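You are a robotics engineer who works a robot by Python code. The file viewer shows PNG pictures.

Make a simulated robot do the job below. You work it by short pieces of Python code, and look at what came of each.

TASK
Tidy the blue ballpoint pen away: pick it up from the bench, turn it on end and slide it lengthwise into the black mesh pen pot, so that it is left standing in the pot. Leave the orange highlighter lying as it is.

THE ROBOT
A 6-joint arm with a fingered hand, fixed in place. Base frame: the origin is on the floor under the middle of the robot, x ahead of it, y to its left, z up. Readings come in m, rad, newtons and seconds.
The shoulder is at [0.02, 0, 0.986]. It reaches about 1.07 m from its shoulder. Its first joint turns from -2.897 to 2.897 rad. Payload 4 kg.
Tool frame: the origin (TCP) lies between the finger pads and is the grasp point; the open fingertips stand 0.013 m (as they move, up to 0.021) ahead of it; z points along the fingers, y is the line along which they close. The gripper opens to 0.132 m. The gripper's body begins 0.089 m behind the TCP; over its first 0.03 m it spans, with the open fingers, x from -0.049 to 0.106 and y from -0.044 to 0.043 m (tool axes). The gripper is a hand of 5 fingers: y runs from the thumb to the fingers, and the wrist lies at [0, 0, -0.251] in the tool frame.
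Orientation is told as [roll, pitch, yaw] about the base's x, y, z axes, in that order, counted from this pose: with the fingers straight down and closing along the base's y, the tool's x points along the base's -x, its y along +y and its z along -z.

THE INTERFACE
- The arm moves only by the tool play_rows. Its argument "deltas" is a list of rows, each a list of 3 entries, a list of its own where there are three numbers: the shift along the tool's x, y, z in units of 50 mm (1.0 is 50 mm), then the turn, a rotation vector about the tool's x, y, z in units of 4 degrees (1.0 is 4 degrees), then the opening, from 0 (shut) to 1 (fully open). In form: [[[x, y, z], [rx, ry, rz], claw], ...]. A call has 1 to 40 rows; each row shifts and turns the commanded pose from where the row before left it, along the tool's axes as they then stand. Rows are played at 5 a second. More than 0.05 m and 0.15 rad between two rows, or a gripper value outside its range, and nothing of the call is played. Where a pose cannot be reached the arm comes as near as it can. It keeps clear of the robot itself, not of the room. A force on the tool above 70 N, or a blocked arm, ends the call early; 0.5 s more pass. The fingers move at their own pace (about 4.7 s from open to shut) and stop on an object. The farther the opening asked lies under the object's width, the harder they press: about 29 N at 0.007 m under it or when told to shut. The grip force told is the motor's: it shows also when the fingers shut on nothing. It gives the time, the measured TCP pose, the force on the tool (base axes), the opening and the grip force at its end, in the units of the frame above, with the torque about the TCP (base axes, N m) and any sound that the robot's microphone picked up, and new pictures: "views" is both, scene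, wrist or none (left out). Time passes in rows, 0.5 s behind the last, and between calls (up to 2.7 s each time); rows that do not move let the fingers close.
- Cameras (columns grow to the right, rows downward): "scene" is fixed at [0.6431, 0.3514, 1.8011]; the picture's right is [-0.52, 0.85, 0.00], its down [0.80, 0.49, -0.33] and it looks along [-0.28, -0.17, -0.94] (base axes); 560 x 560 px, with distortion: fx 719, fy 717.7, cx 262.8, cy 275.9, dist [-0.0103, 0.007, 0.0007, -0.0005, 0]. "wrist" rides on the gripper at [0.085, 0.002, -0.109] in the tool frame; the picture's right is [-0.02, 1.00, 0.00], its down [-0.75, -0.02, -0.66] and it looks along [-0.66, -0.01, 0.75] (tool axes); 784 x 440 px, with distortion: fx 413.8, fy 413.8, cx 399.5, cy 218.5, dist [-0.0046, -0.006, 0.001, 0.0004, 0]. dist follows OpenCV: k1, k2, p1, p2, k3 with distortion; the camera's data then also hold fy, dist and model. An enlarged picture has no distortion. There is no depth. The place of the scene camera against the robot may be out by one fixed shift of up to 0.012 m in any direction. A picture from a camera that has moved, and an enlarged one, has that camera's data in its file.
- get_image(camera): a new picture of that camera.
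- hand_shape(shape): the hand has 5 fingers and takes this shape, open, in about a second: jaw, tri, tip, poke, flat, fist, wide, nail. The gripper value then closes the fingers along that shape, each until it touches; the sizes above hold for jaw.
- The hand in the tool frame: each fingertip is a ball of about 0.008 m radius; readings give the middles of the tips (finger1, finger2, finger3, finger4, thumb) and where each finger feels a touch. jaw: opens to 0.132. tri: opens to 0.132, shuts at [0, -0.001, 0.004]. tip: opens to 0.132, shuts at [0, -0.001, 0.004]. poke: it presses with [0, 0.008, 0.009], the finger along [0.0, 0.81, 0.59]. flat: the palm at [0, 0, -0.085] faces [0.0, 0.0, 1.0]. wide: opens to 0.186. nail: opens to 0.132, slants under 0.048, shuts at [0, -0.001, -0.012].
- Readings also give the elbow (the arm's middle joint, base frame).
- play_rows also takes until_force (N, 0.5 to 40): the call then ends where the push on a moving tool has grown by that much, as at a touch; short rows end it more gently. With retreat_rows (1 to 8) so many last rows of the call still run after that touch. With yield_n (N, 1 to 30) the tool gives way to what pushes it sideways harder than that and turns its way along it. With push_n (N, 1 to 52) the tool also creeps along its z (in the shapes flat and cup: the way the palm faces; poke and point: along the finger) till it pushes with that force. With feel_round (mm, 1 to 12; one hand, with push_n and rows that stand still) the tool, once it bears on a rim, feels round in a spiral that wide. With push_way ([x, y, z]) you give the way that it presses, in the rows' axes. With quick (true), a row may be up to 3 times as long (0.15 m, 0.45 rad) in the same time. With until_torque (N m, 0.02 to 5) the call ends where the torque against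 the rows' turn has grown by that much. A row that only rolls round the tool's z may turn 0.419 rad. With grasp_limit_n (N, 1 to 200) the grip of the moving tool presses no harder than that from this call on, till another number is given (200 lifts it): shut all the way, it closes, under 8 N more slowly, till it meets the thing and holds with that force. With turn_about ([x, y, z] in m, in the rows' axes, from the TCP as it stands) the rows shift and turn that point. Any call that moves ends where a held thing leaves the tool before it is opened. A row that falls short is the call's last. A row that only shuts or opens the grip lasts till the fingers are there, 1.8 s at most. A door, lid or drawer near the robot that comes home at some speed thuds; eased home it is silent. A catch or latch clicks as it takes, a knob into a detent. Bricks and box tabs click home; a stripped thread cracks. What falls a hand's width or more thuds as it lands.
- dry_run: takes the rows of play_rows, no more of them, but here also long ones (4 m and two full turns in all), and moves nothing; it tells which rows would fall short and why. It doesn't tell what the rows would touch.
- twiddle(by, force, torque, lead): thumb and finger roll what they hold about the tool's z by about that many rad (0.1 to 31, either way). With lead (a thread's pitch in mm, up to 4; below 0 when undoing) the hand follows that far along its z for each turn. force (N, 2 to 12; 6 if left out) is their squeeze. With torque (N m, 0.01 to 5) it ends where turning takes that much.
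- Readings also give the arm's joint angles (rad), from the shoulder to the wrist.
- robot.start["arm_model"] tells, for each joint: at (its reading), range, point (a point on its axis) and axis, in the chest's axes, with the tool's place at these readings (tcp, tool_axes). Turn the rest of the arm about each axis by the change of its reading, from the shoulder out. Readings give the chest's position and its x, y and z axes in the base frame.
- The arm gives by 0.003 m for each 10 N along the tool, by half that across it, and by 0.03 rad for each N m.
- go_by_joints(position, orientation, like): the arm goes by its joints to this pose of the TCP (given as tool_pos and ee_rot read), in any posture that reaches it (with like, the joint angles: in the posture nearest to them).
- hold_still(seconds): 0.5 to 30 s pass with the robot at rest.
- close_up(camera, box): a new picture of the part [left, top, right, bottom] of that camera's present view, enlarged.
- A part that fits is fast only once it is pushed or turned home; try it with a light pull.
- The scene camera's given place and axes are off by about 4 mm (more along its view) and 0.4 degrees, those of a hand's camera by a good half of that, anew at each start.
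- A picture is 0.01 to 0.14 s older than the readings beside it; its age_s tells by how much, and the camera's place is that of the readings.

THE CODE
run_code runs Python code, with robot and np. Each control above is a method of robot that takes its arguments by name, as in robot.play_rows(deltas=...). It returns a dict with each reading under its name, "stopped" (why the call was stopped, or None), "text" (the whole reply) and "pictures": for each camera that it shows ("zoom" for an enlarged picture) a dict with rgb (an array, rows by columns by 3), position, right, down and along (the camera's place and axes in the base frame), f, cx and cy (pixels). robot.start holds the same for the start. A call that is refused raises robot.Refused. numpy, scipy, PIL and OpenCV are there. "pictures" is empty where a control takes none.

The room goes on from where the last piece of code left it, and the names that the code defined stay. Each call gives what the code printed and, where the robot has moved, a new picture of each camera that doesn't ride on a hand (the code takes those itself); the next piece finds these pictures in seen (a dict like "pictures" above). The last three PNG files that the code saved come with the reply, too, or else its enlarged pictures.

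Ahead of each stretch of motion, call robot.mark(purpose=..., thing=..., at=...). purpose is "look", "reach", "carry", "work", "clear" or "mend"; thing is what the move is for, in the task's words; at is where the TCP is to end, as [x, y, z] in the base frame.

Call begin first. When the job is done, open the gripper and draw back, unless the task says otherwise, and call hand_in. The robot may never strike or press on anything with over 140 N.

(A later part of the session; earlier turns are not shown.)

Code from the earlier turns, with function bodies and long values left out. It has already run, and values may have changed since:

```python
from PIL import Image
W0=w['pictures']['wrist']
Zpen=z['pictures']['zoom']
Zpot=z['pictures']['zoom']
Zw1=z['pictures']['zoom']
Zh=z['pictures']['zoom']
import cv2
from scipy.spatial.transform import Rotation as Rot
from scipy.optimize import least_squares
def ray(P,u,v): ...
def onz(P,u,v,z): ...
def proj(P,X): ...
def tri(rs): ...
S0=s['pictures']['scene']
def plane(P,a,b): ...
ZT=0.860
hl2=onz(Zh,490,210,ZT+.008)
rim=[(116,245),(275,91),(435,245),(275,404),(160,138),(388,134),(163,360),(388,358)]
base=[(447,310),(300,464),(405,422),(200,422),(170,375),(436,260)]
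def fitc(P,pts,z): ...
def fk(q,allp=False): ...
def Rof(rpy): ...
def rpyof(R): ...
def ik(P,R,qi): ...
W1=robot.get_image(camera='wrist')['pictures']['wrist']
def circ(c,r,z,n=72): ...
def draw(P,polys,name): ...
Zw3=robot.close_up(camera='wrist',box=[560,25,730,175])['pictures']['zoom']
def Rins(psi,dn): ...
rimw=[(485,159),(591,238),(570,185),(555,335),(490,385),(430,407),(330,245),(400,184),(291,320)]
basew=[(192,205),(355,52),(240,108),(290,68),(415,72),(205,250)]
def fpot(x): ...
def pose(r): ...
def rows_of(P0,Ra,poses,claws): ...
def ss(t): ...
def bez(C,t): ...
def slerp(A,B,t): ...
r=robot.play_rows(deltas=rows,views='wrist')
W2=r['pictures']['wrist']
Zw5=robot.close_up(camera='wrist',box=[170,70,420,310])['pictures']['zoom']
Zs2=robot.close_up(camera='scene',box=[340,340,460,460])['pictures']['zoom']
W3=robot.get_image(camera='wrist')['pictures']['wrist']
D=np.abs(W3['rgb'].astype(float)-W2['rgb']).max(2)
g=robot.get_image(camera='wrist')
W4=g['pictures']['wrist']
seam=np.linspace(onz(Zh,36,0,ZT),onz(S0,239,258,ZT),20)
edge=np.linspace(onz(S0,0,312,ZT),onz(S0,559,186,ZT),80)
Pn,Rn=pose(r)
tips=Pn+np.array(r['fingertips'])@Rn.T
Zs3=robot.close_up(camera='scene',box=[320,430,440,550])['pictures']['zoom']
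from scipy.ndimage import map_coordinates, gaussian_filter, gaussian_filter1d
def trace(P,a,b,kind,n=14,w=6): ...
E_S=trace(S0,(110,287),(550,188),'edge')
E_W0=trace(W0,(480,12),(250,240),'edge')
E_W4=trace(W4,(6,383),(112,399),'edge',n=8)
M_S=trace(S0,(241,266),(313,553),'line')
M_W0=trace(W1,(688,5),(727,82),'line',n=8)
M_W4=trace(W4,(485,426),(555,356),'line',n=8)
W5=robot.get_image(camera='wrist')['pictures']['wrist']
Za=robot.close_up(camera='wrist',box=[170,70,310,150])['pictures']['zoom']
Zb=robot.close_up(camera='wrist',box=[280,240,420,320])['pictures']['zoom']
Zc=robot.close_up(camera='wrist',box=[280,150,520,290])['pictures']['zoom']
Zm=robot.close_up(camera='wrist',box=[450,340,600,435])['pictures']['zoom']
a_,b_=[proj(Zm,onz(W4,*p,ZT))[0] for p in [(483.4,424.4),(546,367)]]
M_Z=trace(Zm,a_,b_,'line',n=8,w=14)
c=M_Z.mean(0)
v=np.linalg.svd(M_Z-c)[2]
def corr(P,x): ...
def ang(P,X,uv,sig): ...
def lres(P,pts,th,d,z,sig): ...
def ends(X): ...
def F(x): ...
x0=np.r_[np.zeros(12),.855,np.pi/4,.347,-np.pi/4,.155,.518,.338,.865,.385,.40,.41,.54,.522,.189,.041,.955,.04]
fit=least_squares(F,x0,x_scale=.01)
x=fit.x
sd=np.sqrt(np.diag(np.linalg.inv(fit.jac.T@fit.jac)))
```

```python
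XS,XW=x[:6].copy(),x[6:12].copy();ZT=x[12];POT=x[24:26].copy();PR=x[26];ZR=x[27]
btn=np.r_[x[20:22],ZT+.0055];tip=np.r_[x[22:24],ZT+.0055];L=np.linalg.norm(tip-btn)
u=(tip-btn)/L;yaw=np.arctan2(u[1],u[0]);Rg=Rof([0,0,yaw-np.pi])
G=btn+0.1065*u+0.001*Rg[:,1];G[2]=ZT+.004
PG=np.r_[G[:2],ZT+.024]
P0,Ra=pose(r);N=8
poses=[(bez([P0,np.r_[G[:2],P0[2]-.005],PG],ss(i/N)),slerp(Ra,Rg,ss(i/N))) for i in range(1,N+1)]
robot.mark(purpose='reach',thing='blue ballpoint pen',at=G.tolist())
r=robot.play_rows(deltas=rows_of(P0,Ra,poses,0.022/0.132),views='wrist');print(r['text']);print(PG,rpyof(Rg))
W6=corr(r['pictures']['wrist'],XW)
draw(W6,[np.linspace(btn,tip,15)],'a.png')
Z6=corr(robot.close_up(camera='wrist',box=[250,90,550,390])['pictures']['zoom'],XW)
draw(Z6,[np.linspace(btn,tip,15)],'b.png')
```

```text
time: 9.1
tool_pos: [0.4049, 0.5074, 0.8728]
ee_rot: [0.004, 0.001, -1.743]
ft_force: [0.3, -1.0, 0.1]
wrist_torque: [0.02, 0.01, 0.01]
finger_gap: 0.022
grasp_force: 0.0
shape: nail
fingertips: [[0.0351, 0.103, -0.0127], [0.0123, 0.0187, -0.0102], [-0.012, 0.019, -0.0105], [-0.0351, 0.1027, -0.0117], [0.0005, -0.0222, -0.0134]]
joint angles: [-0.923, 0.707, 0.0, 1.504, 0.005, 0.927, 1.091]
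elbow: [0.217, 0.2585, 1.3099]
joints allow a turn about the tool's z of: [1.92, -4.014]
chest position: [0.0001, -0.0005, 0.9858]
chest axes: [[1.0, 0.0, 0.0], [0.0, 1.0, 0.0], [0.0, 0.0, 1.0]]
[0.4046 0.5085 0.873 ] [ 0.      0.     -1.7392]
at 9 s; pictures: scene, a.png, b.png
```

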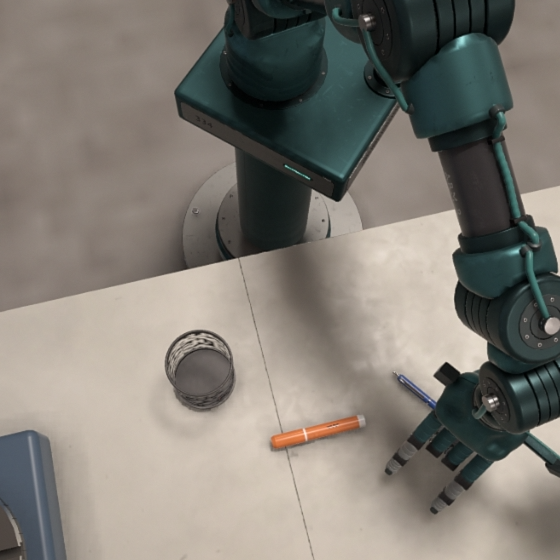

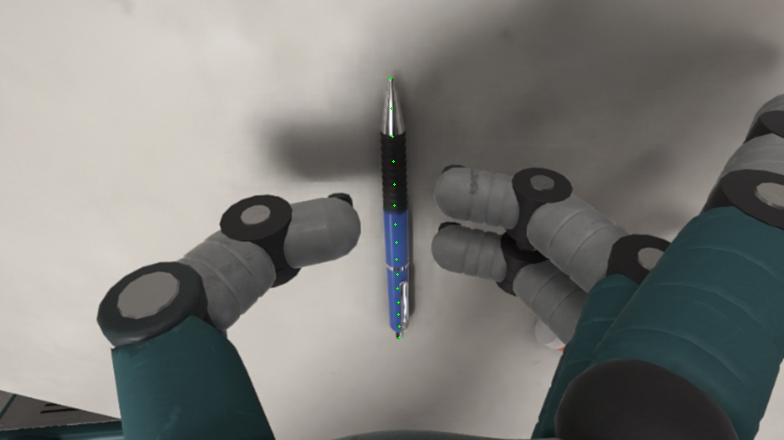

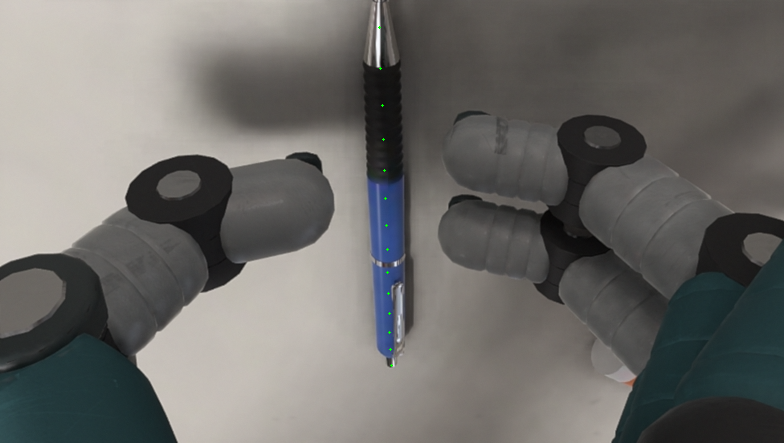

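```python
P0,Ra=pose(r)
zs=[ZT+.019,ZT+.014,ZT+.009,ZT+.005,ZT+.002,ZT,ZT-.0015,ZT-.003,ZT-.0045,ZT-.006]
poses=[(np.r_[G[:2],z],Rg) for z in zs]
robot.mark(purpose='reach',thing='blue ballpoint pen',at=[float(G[0]),float(G[1]),float(ZT)])
r=robot.play_rows(deltas=rows_of(P0,Ra,poses,0.022/0.132),until_force=2.5,views='wrist');print(r['text'])
Image.fromarray(r['pictures']['wrist']['rgb']).save('a.png')
if r['stopped'] and r['tool_pos'][2]<ZT+.005:
    r=robot.play_rows(deltas=[[[0,0,0],[0,0,0],0.0]]*3,grasp_limit_n=5,push_n=3,views='wrist');print(r['text'])
    Image.fromarray(r['pictures']['wrist']['rgb']).save('b.png')
```

```text
time: 11.3
tool_pos: [0.4039, 0.5085, 0.8465]
ee_rot: [0.004, 0.001, -1.742]
ft_force: [0.0, -0.4, 0.2]
wrist_torque: [-0.03, 0.01, 0.01]
finger_gap: 0.022
grasp_force: 0.1
shape: nail
fingertips: [[0.0351, 0.103, -0.0127], [0.0123, 0.0187, -0.0102], [-0.012, 0.019, -0.0105], [-0.0351, 0.1027, -0.0117], [-0.0002, -0.0216, -0.0119]]
touch: [-, -, -, -, [0.0003, -0.0212, -0.0025]]
joint angles: [-0.925, 0.737, 0.0, 1.524, 0.003, 0.878, 1.094]
elbow: [0.2212, 0.2686, 1.2948]
joints allow a turn about the tool's z of: [1.92, -4.014]
chest position: [0.0001, -0.0005, 0.9858]
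chest axes: [[1.0, 0.0, 0.0], [0.0, 1.0, 0.0], [0.0, 0.0, 1.0]]
stopped in row 9: the force on the tool changed by as much as was asked; the commanded pose now lies on the row's line, as far along as the tool got
time: 13.5
tool_pos: [0.4065, 0.5088, 0.8481]
ee_rot: [0.015, 0.0, -1.739]
ft_force: [3.3, 0.1, 5.5]
mean force: [1.55, -0.45, 3.72]
wrist_torque: [-0.11, -0.53, 0.0]
finger_gap: 0.0036
grasp_force: 5.1
shape: nail
fingertips: [[0.0351, 0.0966, -0.0069], [0.0119, 0.0082, -0.0111], [-0.0124, 0.0077, -0.0112], [-0.0348, 0.0958, -0.0065], [0.0001, -0.0141, -0.0127]]
touch: [[0.035, 0.0958, -0.0008], [0.011, 0.002, -0.0085], [-0.0123, 0.002, -0.0089], [-0.0355, 0.0959, -0.0012], [-0.0002, -0.0073, -0.0095]]
joint angles: [-0.93, 0.737, 0.0, 1.524, 0.019, 0.876, 1.084]
elbow: [0.2201, 0.2725, 1.2938]
joints allow a turn about the tool's z of: [1.92, -4.014]
chest position: [0.0001, -0.0006, 0.9858]
chest axes: [[1.0, 0.0, 0.0], [0.0, 1.0, 0.0001], [0.0, -0.0001, 1.0]]
at 13 s; pictures: scene, a.png, b.png
```

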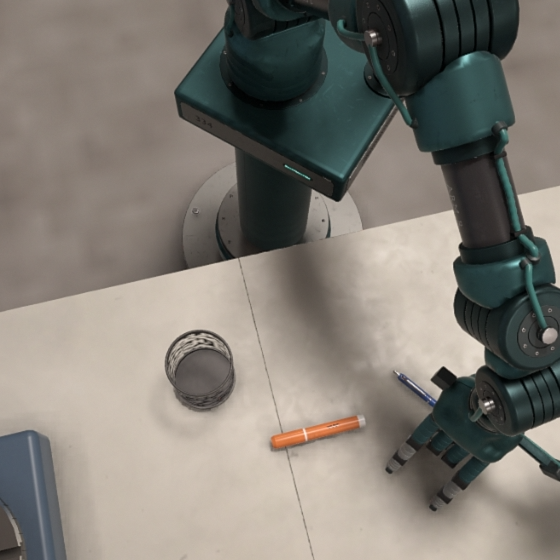

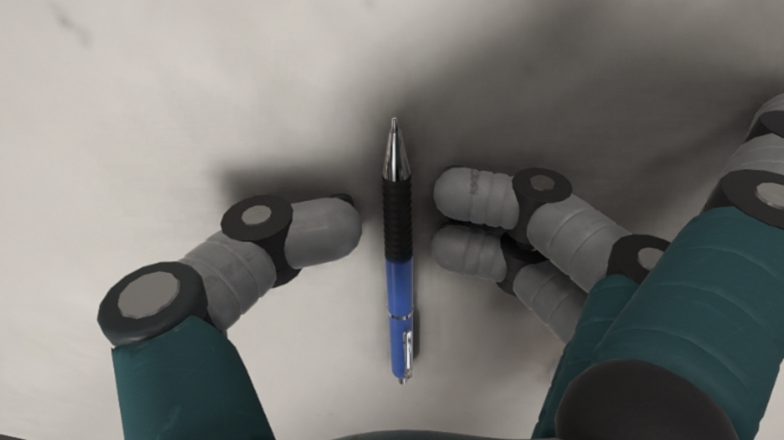

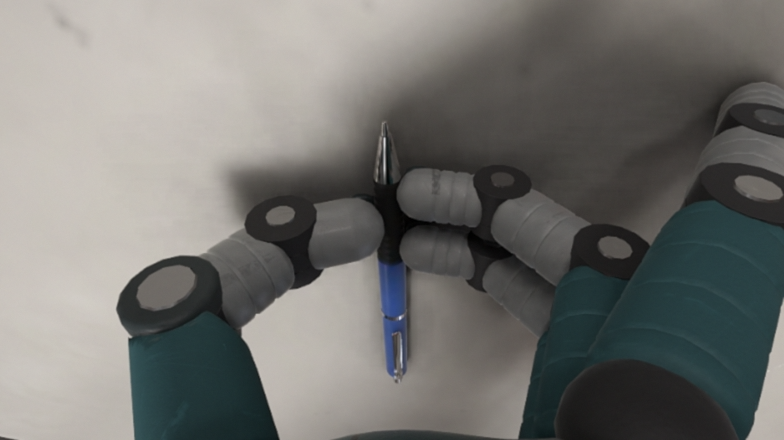

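```python
robot.mark(purpose='carry',thing='blue ballpoint pen',at=[float(POT[0]),float(POT[1]),float(ZR+.026)])
r=robot.play_rows(deltas=[[[0,0,-.16],[0,0,0],0.0]]*6,views='wrist');print(r['text'])
Image.fromarray(r['pictures']['wrist']['rgb']).save('a.png')
Z7=corr(robot.close_up(camera='wrist',box=[250,100,550,400])['pictures']['zoom'],XW);Image.fromarray(Z7['rgb']).save('b.png')
Zs7=corr(robot.close_up(camera='scene',box=[360,340,480,460])['pictures']['zoom'],XS);Image.fromarray(Zs7['rgb']).save('c.png')
```

```text
time: 15.1
tool_pos: [0.4035, 0.5095, 0.8939]
ee_rot: [0.002, -0.005, -1.74]
ft_force: [0.2, -0.7, -0.2]
wrist_torque: [-0.01, 0.0, -0.02]
finger_gap: 0.0036
grasp_force: 4.8
shape: nail
fingertips: [[0.0345, 0.0834, 0.0006], [0.0119, 0.0082, -0.0111], [-0.0124, 0.0077, -0.0112], [-0.0355, 0.0844, 0.0011], [0.0001, -0.0141, -0.0127]]
touch: [-, [0.01, 0.0018, -0.0088], [-0.0119, 0.0026, -0.0091], -, [-0.0002, -0.0065, -0.0105]]
joint angles: [-0.929, 0.688, 0.0, 1.477, 0.005, 0.981, 1.093]
elbow: [0.2113, 0.2524, 1.3091]
joints allow a turn about the tool's z of: [1.92, -4.014]
chest position: [0.0001, -0.0005, 0.9858]
chest axes: [[1.0, 0.0, 0.0], [0.0, 1.0, 0.0], [0.0, 0.0, 1.0]]
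at 15 s; pictures: scene, a.png, b.png, c.png
```

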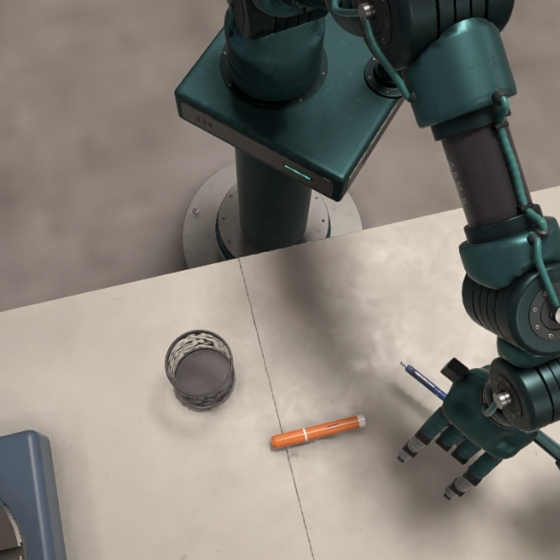

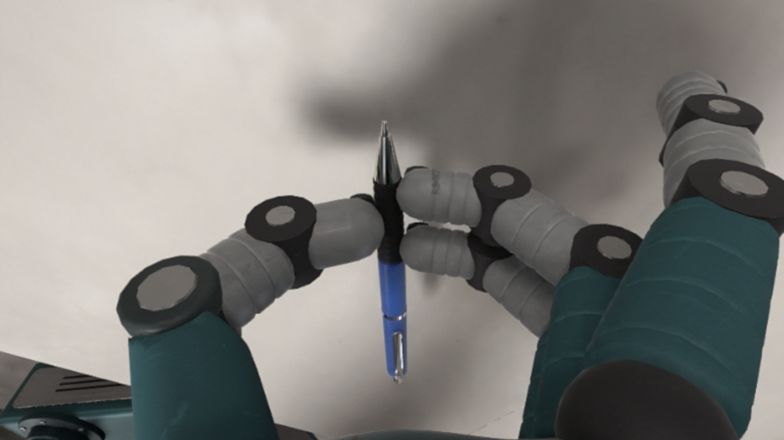

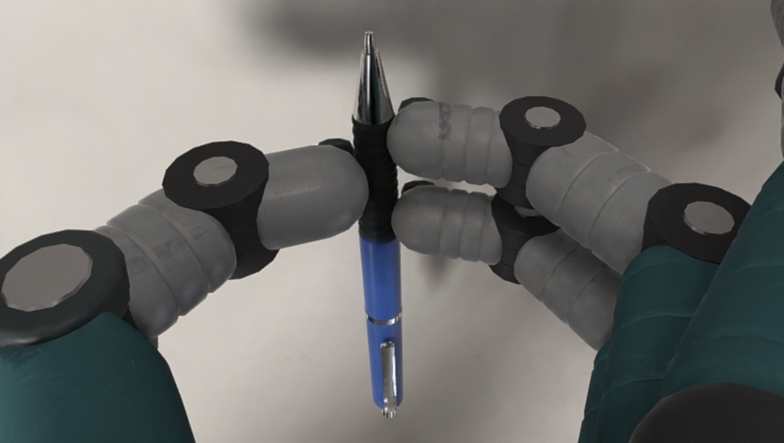

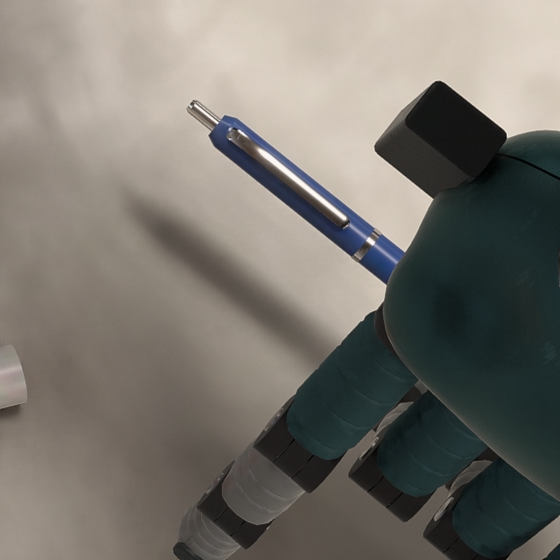

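```python
P0,Ra=pose(r)
Bw,e1=tri([ray(Z7,390,411),ray(Zs7,191,105)]);Rw,e2=tri([ray(Z7,384,314),ray(Zs7,367,245)])
Bt=Ra.T@(Bw-P0);Rt=Ra.T@(Rw-P0);ut=(Rt-Bt)/np.linalg.norm(Rt-Bt);Tt=Bt+L*ut
print(Bt,Rt,Tt,e1,e2,proj(Z7,P0+Ra@Tt))
q=np.array(r['joint angles'])
for psi in [40,50,55,60,65,70,75,80]:
  for dn in [8,12]:
    o=[]
    for zz in [ZR+.135,ZR+.026]:
        qq,e=ik(np.r_[POT+0.025*np.array([np.cos(np.radians(psi)),np.sin(np.radians(psi))]),zz],Rins(psi,dn),[.3,.5,0,2.2,-1.3,0,.4]);o.append((qq.round(2).tolist(),round(float(e),4)))
    print(psi,dn,o)
```

```text
[-0.1076 -0.0024 -0.0064] [-0.049  -0.0027 -0.0095] [ 0.0342 -0.003  -0.0138] [np.float64(0.0007408325905720566), np.float64(0.0007408325905720844)] [np.float64(0.0003959143046423749), np.float64(0.00039591430464246027)] [[368.1926  50.3819]]
40 8 [([0.07, 0.35, 0.0, 2.49, -1.1, -0.69, 0.54], 0.0), ([0.1, 0.71, 0.0, 2.56, -1.47, -0.78, -0.02], 0.011)]
40 12 [([0.05, 0.28, 0.0, 2.45, -0.94, -0.61, 0.71], 0.0), ([0.09, 0.67, 0.0, 2.57, -1.37, -0.78, 0.07], 0.0003)]
50 8 [([0.16, 0.41, 0.0, 2.41, -1.24, -0.45, 0.44], 0.0), ([0.17, 0.75, 0.0, 2.5, -1.47, -0.54, -0.04], 0.001)]
50 12 [([0.14, 0.34, 0.0, 2.38, -1.12, -0.4, 0.57], 0.0), ([0.16, 0.67, 0.0, 2.48, -1.33, -0.53, 0.11], 0.0)]
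55 8 [([0.19, 0.43, 0.0, 2.37, -1.28, -0.34, 0.42], 0.0), ([0.19, 0.75, 0.0, 2.45, -1.44, -0.42, 0.01], 0.0)]
55 12 [([0.17, 0.38, 0.0, 2.34, -1.18, -0.3, 0.53], 0.0), ([0.18, 0.67, 0.0, 2.43, -1.33, -0.41, 0.13], 0.0)]
60 8 [([0.21, 0.46, 0.0, 2.31, -1.32, -0.24, 0.42], 0.0), ([0.21, 0.75, 0.0, 2.39, -1.42, -0.31, 0.05], 0.0)]
60 12 [([0.2, 0.41, 0.0, 2.29, -1.23, -0.2, 0.51], 0.0), ([0.2, 0.68, 0.0, 2.38, -1.32, -0.3, 0.15], 0.0)]
65 8 [([0.22, 0.49, 0.0, 2.26, -1.36, -0.14, 0.43], 0.0), ([0.23, 0.75, 0.0, 2.33, -1.42, -0.2, 0.09], 0.0)]
65 12 [([0.21, 0.44, 0.0, 2.23, -1.28, -0.1, 0.51], 0.0), ([0.21, 0.69, 0.0, 2.32, -1.33, -0.19, 0.18], 0.0)]
70 8 [([0.23, 0.52, 0.0, 2.19, -1.4, -0.05, 0.44], 0.0), ([0.23, 0.77, 0.0, 2.26, -1.42, -0.1, 0.13], 0.0)]
70 12 [([0.22, 0.47, 0.0, 2.17, -1.33, -0.01, 0.51], 0.0), ([0.22, 0.71, 0.0, 2.25, -1.34, -0.08, 0.2], 0.0)]
75 8 [([0.24, 0.55, 0.0, 2.12, -1.43, 0.04, 0.46], 0.0), ([0.24, 0.78, 0.0, 2.19, -1.43, -0.0, 0.17], 0.0)]
75 12 [([0.23, 0.51, 0.0, 2.11, -1.37, 0.08, 0.52], 0.0), ([0.23, 0.73, 0.0, 2.19, -1.36, 0.01, 0.23], 0.0)]
80 8 [([0.23, 0.58, 0.0, 2.06, -1.47, 0.12, 0.5], 0.0034), ([0.24, 0.8, 0.0, 2.12, -1.45, 0.09, 0.21], 0.0)]
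80 12 [([0.23, 0.55, 0.0, 2.04, -1.42, 0.16, 0.54], 0.0), ([0.23, 0.75, 0.0, 2.12, -1.38, 0.11, 0.26], 0.0)]
at 15 s; pictures: none, as the robot has not moved
```

```python
Tt=np.array([0.0343,-0.003,-0.0085]);ut=(Tt-Bt)/np.linalg.norm(Tt-Bt)
PSI=60;Ri=Rins(PSI,12);hd=np.array([np.cos(np.radians(PSI)),np.sin(np.radians(PSI)),0])
ax=Ri@ut
def tcp_for(zt,off=0.021):
    A=np.r_[POT,ZR]+off*hd
    P=A-Ri@Bt
    return P+ax*(zt-P[2])/ax[2]
PF=tcp_for(ZR+.023);PHov=tcp_for(ZR+.104+.025);print(PF,PHov,PF+Ri@Bt)
N=26
C=[P0,P0+[0.005,-.01,.12],PHov+[-.02,.08,.05],PHov]
poses=[(bez(C,ss(i/N)),slerp(Ra,Ri,ss((i-1)/(N-2)))) for i in range(1,N+1)]
q=np.array(r['joint angles']);ok=True
box=np.array([[a,b,c] for a in (-.051,.051) for b in (-.05,0,.1) for c in (-.25,-.138,-.06,.013)])
for P,Q in poses:
    q,e=ik(P,Q,q);B=P+Q@Bt;H=P+box@Q.T
    near=np.linalg.norm(H[:,:2]-POT,axis=1)<.11
    cl=H[near,2].min()-ZR if near.any() else 1
    dB=np.linalg.norm(B[:2]-POT)
    ok&=e<1e-3 and cl>.03 and B[2]>ZT+.03 and (dB>.08 or B[2]>ZR+.02)
    print(P.round(3),q.round(2),'pen end',B.round(3),round(dB,3),'hand',round(cl,3))
rows=rows_of(P0,Ra,poses,0.0)
d=robot.dry_run(deltas=rows)['text'];print(d,ok)
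if ok and d.startswith('every row'):
    robot.mark(purpose='carry',thing='blue ballpoint pen',at=PF.tolist())
    r=robot.play_rows(deltas=rows,views='wrist');print(r['text'])
    W8=corr(r['pictures']['wrist'],XW);draw(W8,[circ(POT,PR,ZR),circ(POT,.041,ZT)],'a.png')
    Z8=corr(robot.close_up(camera='wrist',box=[250,270,550,440])['pictures']['zoom'],XW);draw(Z8,[circ(POT,PR,ZR),circ(POT,.041,ZT)],'b.png')
```

```text
[0.5413 0.2226 0.9686] [0.5514 0.2409 1.0746] [0.5249 0.199  0.8648]
[0.404 0.509 0.895] [-0.93  0.69  0.    1.48  0.01  0.98  1.09] pen end [0.383 0.404 0.902] 0.251 hand 1
[0.404 0.509 0.9  ] [-0.93  0.68  0.    1.48  0.    0.98  1.09] pen end [0.383 0.403 0.906] 0.251 hand 1
[0.405 0.508 0.907] [-0.92  0.66  0.    1.49 -0.01  0.97  1.1 ] pen end [0.383 0.402 0.911] 0.249 hand 1
[0.406 0.506 0.917] [-0.91  0.63  0.    1.52 -0.02  0.94  1.11] pen end [0.384 0.4   0.917] 0.247 hand 1
[0.408 0.502 0.928] [-0.9   0.6   0.    1.55 -0.04  0.9   1.12] pen end [0.385 0.397 0.924] 0.244 hand 1
[0.411 0.497 0.942] [-0.88  0.56  0.    1.59 -0.07  0.85  1.13] pen end [0.388 0.392 0.932] 0.239 hand 1
[0.416 0.49  0.956] [-0.85  0.51  0.    1.63 -0.1   0.8   1.14] pen end [0.391 0.386 0.941] 0.232 hand 1
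[0.422 0.48  0.972] [-0.82  0.47  0.    1.68 -0.13  0.73  1.15] pen end [0.396 0.378 0.949] 0.222 hand 1
[0.43  0.468 0.988] [-0.77  0.42  0.    1.73 -0.17  0.66  1.15] pen end [0.403 0.368 0.957] 0.211 hand 1
[0.439 0.454 1.004] [-0.72  0.37  0.    1.79 -0.22  0.58  1.15] pen end [0.411 0.357 0.966] 0.197 hand 0.27
[0.449 0.438 1.02 ] [-0.66  0.33  0.    1.84 -0.27  0.5   1.14] pen end [0.421 0.345 0.973] 0.181 hand 0.274
[0.46  0.42  1.035] [-0.59  0.29  0.    1.89 -0.33  0.42  1.12] pen end [0.432 0.332 0.98 ] 0.164 hand 0.181
[0.472 0.401 1.048] [-0.52  0.26  0.    1.94 -0.4   0.34  1.1 ] pen end [0.443 0.318 0.986] 0.146 hand 0.123
[0.484 0.382 1.06 ] [-0.43  0.24  0.    1.98 -0.48  0.26  1.07] pen end [0.456 0.305 0.99 ] 0.128 hand 0.128
[0.495 0.362 1.069] [-0.35  0.23  0.    2.02 -0.56  0.18  1.03] pen end [0.468 0.291 0.993] 0.111 hand 0.131
[0.506 0.343 1.077] [-0.27  0.23  0.    2.06 -0.65  0.1   0.99] pen end [0.48  0.278 0.995] 0.094 hand 0.126
[0.516 0.324 1.082] [-0.19  0.24  0.    2.09 -0.73  0.03  0.94] pen end [0.491 0.267 0.995] 0.078 hand 0.092
[0.525 0.307 1.086] [-0.12  0.26  0.    2.12 -0.82 -0.04  0.88] pen end [0.501 0.256 0.994] 0.065 hand 0.089
[0.532 0.292 1.087] [-0.06  0.29  0.    2.15 -0.9  -0.09  0.82] pen end [0.51  0.247 0.991] 0.054 hand 0.089
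[0.538 0.278 1.086] [-0.    0.32  0.    2.17 -0.98 -0.14  0.76] pen end [0.518 0.239 0.988] 0.045 hand 0.087
[0.543 0.267 1.085] [ 0.04  0.35  0.    2.2  -1.04 -0.19  0.7 ] pen end [0.524 0.233 0.984] 0.038 hand 0.086
[0.546 0.257 1.082] [ 0.07  0.38  0.    2.21 -1.1  -0.22  0.65] pen end [0.528 0.228 0.98 ] 0.034 hand 0.084
[0.549 0.25  1.08 ] [ 0.1   0.41  0.    2.23 -1.15 -0.24  0.6 ] pen end [0.532 0.224 0.976] 0.031 hand 0.081
[0.55  0.245 1.077] [ 0.11  0.43  0.    2.24 -1.18 -0.25  0.57] pen end [0.534 0.221 0.973] 0.028 hand 0.079
[0.551 0.242 1.075] [ 0.12  0.44  0.    2.24 -1.19 -0.25  0.56] pen end [0.535 0.218 0.971] 0.027 hand 0.077
[0.551 0.241 1.075] [ 0.12  0.44  0.    2.24 -1.19 -0.25  0.56] pen end [0.535 0.217 0.971] 0.026 hand 0.076
every row is in reach
fingertips at the last pose, as now bent (base frame): [[0.629, 0.206, 1.107], [0.556, 0.229, 1.087], [0.553, 0.225, 1.063], [0.622, 0.193, 1.038], [0.534, 0.236, 1.076]] True
time: 20.5
tool_pos: [0.553, 0.2405, 1.0726]
ee_rot: [-0.014, 1.36, -2.106]
ft_force: [1.3, 0.0, 0.4]
wrist_torque: [0.0, -0.01, 0.0]
finger_gap: 0.0027
grasp_force: 5.2
shape: nail
fingertips: [[0.0346, 0.0816, 0.0011], [0.0121, 0.0076, -0.0115], [-0.0123, 0.0067, -0.011], [-0.0352, 0.0819, 0.0021], [-0.0003, -0.0148, -0.0113]]
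touch: [-, [0.0121, 0.0006, -0.0096], [-0.0115, 0.001, -0.0081], -, [0.0, -0.0082, -0.0085]]
joint angles: [0.126, 0.443, 0.0, 2.234, -1.197, -0.246, 0.555]
elbow: [0.2517, -0.0292, 1.3765]
joints allow a turn about the tool's z of: [2.443, -3.491]
chest position: [0.0001, -0.0005, 0.9858]
chest axes: [[1.0, 0.0, 0.0], [0.0, 1.0, 0.0], [0.0, 0.0, 1.0]]
at 21 s; pictures: scene, a.png, b.png
```

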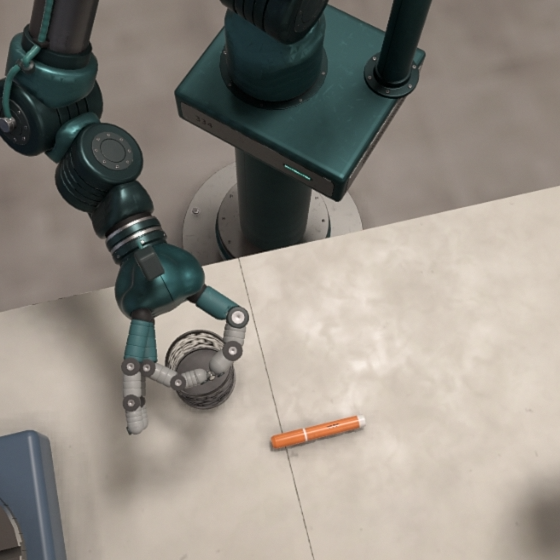

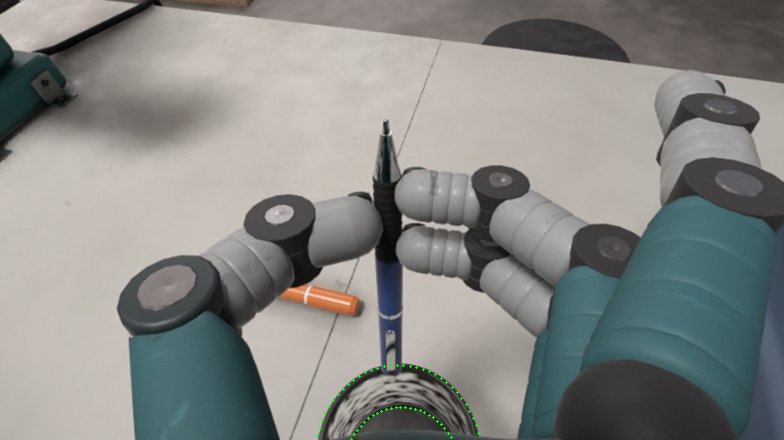

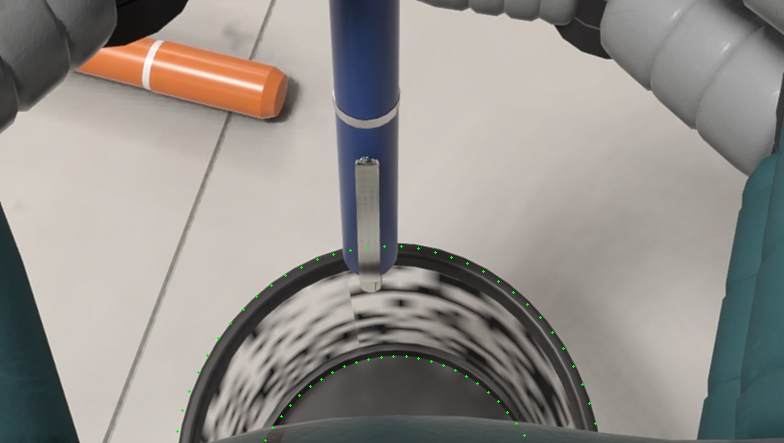

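```python
P0,Ra=pose(r);N=12
PF2=PF+Ri[:,1]*0.002
poses=[(P0+(PF2-P0)*ss(i/N),slerp(Ra,Ri,i/N)) for i in range(1,N+1)]
robot.mark(purpose='carry',thing='blue ballpoint pen',at=PF2.tolist())
r=robot.play_rows(deltas=rows_of(P0,Ra,poses,0.0),until_force=3,views='wrist');print(r['text']);print(PF2)
W9=corr(r['pictures']['wrist'],XW);draw(W9,[circ(POT,PR,ZR)],'a.png')
Image.fromarray(robot.close_up(camera='scene',box=[110,270,290,450])['pictures']['zoom']['rgb']).save('b.png')
```

```text
time: 25.3
tool_pos: [0.5418, 0.2202, 0.9691]
ee_rot: [-0.015, 1.362, -2.106]
ft_force: [0.0, -0.1, -0.4]
wrist_torque: [-0.02, -0.03, -0.03]
finger_gap: 0.0022
grasp_force: 4.8
shape: nail
fingertips: [[0.0346, 0.0816, 0.0011], [0.0124, 0.0081, -0.0111], [-0.0119, 0.0084, -0.0118], [-0.0352, 0.0819, 0.0021], [0.0002, -0.0138, -0.0131]]
touch: [-, [0.0108, 0.0025, -0.0089], [-0.0121, 0.0017, -0.0085], -, [0.0003, -0.0057, -0.0088]]
joint angles: [0.187, 0.693, 0.0, 2.346, -1.318, -0.302, 0.18]
elbow: [0.3385, -0.0568, 1.3074]
joints allow a turn about the tool's z of: [2.793, -3.142]
chest position: [0.0001, -0.0005, 0.9858]
chest axes: [[1.0, 0.0, 0.0], [0.0, 1.0, 0.0], [0.0, 0.0, 1.0]]
[0.5431 0.2216 0.9686]
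at 25 s; pictures: scene, a.png, b.png
```

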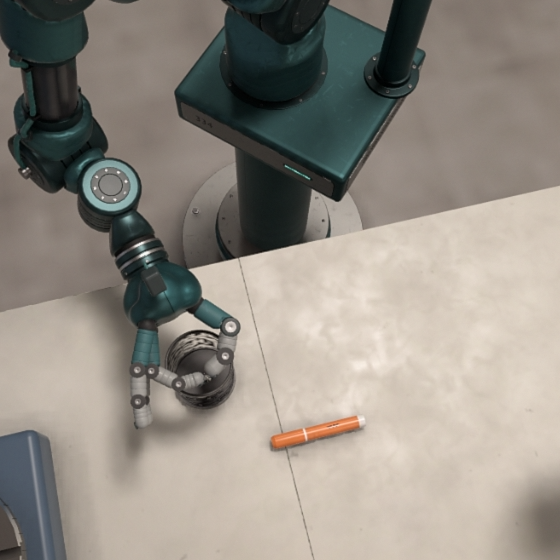

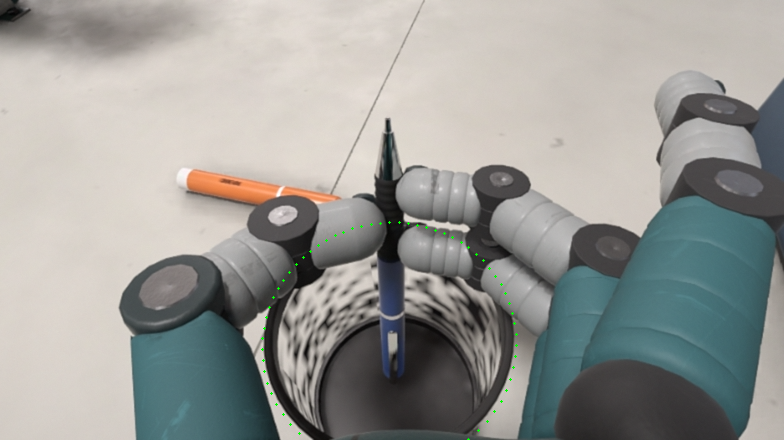

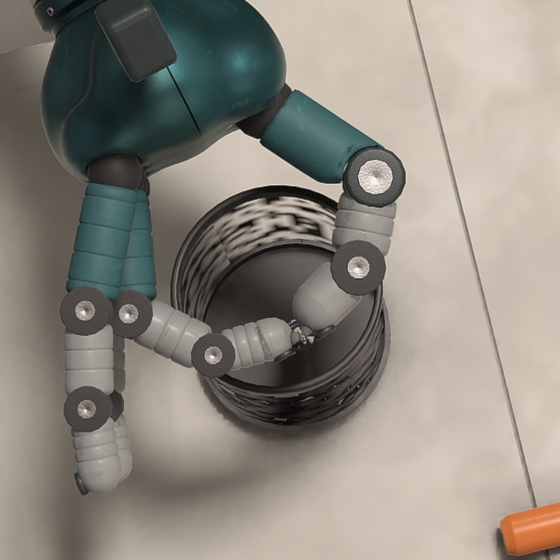

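```python
robot.mark(purpose='clear',thing='blue ballpoint pen',at=(np.array(r['tool_pos'])-0.004*Ri[:,0]).tolist())
c=0.034/0.132
rows=[[[-.05,0,0],[0,0,0],0.0],[[-.03,0,0],[0,0,0],0.0],[[0,0,0],[0,0,0],c],[[0,0,0],[0,0,0],c]]
r=robot.play_rows(deltas=rows,views='wrist');print(r['text'])
Image.fromarray(r['pictures']['wrist']['rgb']).save('a.png')
Image.fromarray(robot.close_up(camera='scene',box=[110,270,290,450])['pictures']['zoom']['rgb']).save('b.png')
```

```text
time: 27.6
tool_pos: [0.541, 0.2198, 0.965]
ee_rot: [-0.015, 1.362, -2.106]
ft_force: [-0.7, -0.4, 0.4]
mean force: [-0.06, -0.04, 0.07]
wrist_torque: [-0.01, -0.05, -0.01]
finger_gap: 0.0333
grasp_force: 0.0
shape: nail
fingertips: [[0.035, 0.1022, -0.0133], [0.012, 0.0253, -0.0106], [-0.0116, 0.0251, -0.0097], [-0.0353, 0.102, -0.0123], [0.0008, -0.0267, -0.0128]]
joint angles: [0.188, 0.703, 0.0, 2.351, -1.323, -0.304, 0.164]
elbow: [0.3408, -0.0625, 1.3071]
joints allow a turn about the tool's z of: [2.793, -3.142]
chest position: [0.0001, -0.0005, 0.9858]
chest axes: [[1.0, 0.0, 0.0], [0.0, 1.0, 0.0], [0.0, 0.0, 1.0]]
at 28 s; pictures: scene, a.png, b.png
```

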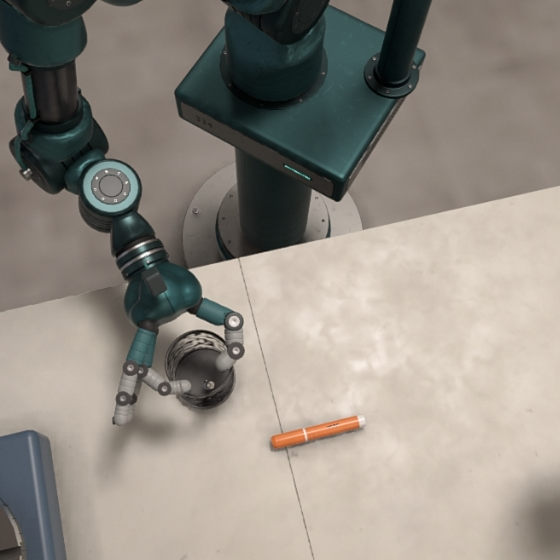

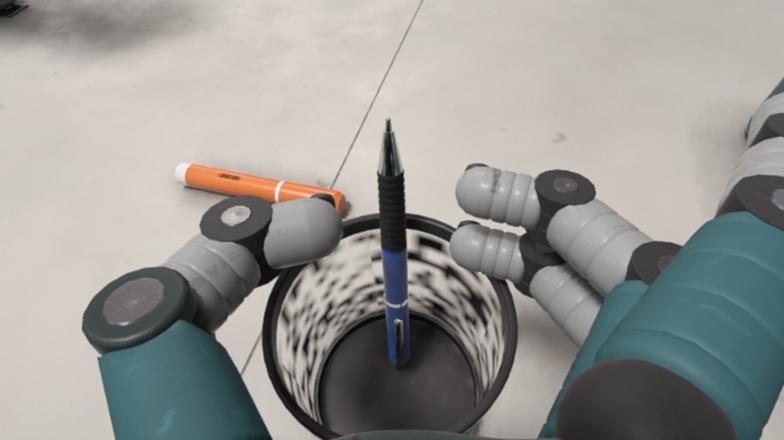

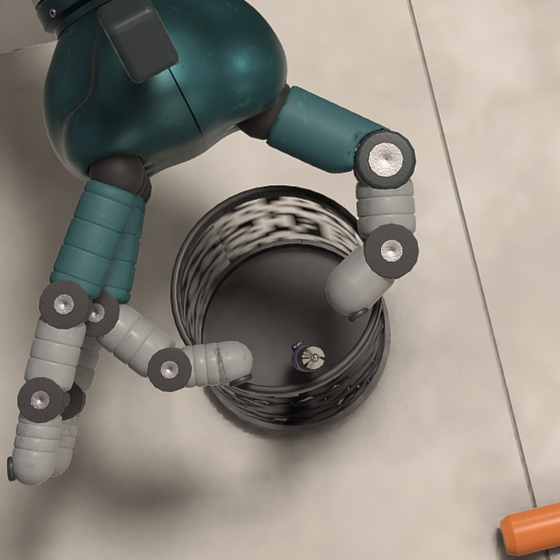

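```python
P0,Ra=pose(r);N=14
PE=P0+[0,0,.14]-0.08*hd;Re=Rins(PSI,25)
poses=[(bez([P0,P0+[0,0,.08]-.01*hd,PE],ss(i/N)),slerp(Ra,Re,ss((i-3)/(N-3)))) for i in range(1,N+1)]
rows=rows_of(P0,Ra,poses,[c]*2+[1.0]*(N-2))
d=robot.dry_run(deltas=rows)['text'];print(d)
if d.startswith('every row'):
    robot.mark(purpose='clear',thing='blue ballpoint pen',at=PE.tolist())
    r=robot.play_rows(deltas=rows,views='wrist');print(r['text'])
    Image.fromarray(r['pictures']['wrist']['rgb']).save('a.png')
    Image.fromarray(robot.close_up(camera='scene',box=[140,270,380,510])['pictures']['zoom']['rgb']).save('b.png')
```

```text
every row is in reach
fingertips at the last pose, as now bent (base frame): [[0.592, 0.103, 1.142], [0.521, 0.135, 1.12], [0.516, 0.127, 1.098], [0.577, 0.078, 1.078], [0.472, 0.155, 1.11]]
time: 30.8
tool_pos: [0.5016, 0.1503, 1.1055]
ee_rot: [0.002, 1.139, -2.099]
ft_force: [0.1, -0.4, 0.6]
wrist_torque: [-0.01, 0.02, 0.02]
finger_gap: 0.1319
grasp_force: 0.0
shape: nail
fingertips: [[0.035, 0.1022, -0.0133], [0.0125, 0.0736, 0.0049], [-0.0119, 0.0736, 0.0041], [-0.0353, 0.102, -0.0123], [-0.0003, -0.0758, 0.0032]]
joint angles: [0.332, 0.206, 0.0, 2.239, -1.114, 0.133, 0.709]
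elbow: [0.1472, -0.0466, 1.4253]
joints allow a turn about the tool's z of: [2.269, -3.665]
chest position: [0.0001, -0.0005, 0.9858]
chest axes: [[1.0, 0.0, 0.0], [0.0, 1.0, 0.0], [0.0, 0.0, 1.0]]
at 31 s; pictures: scene, a.png, b.png
```

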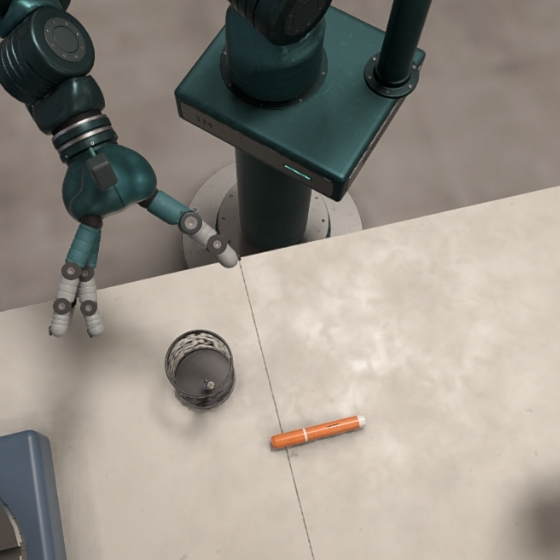

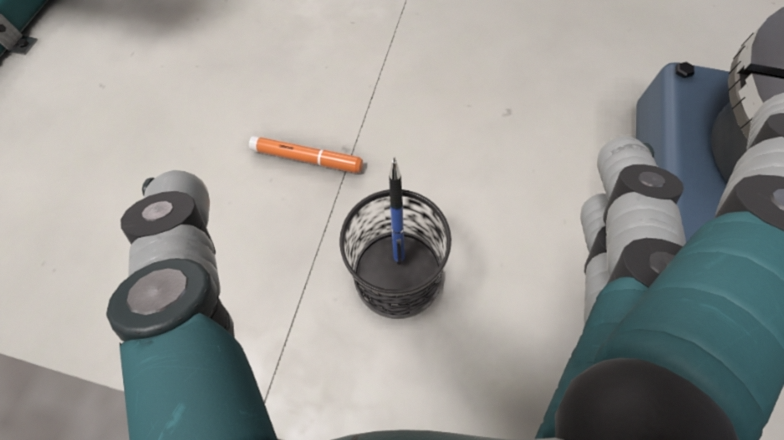

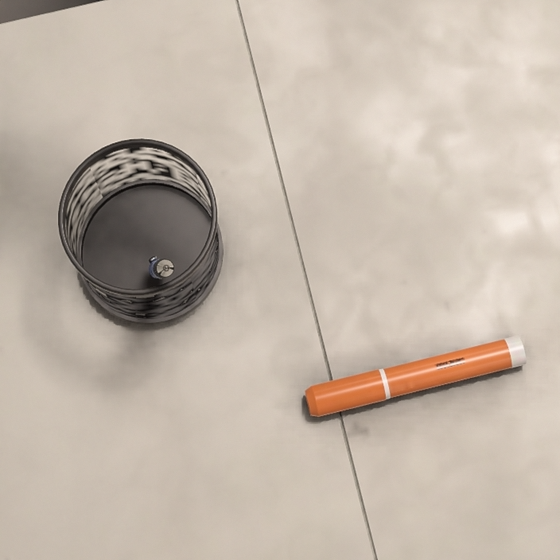

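Request:
hand_in()

```text
Handed in.
```

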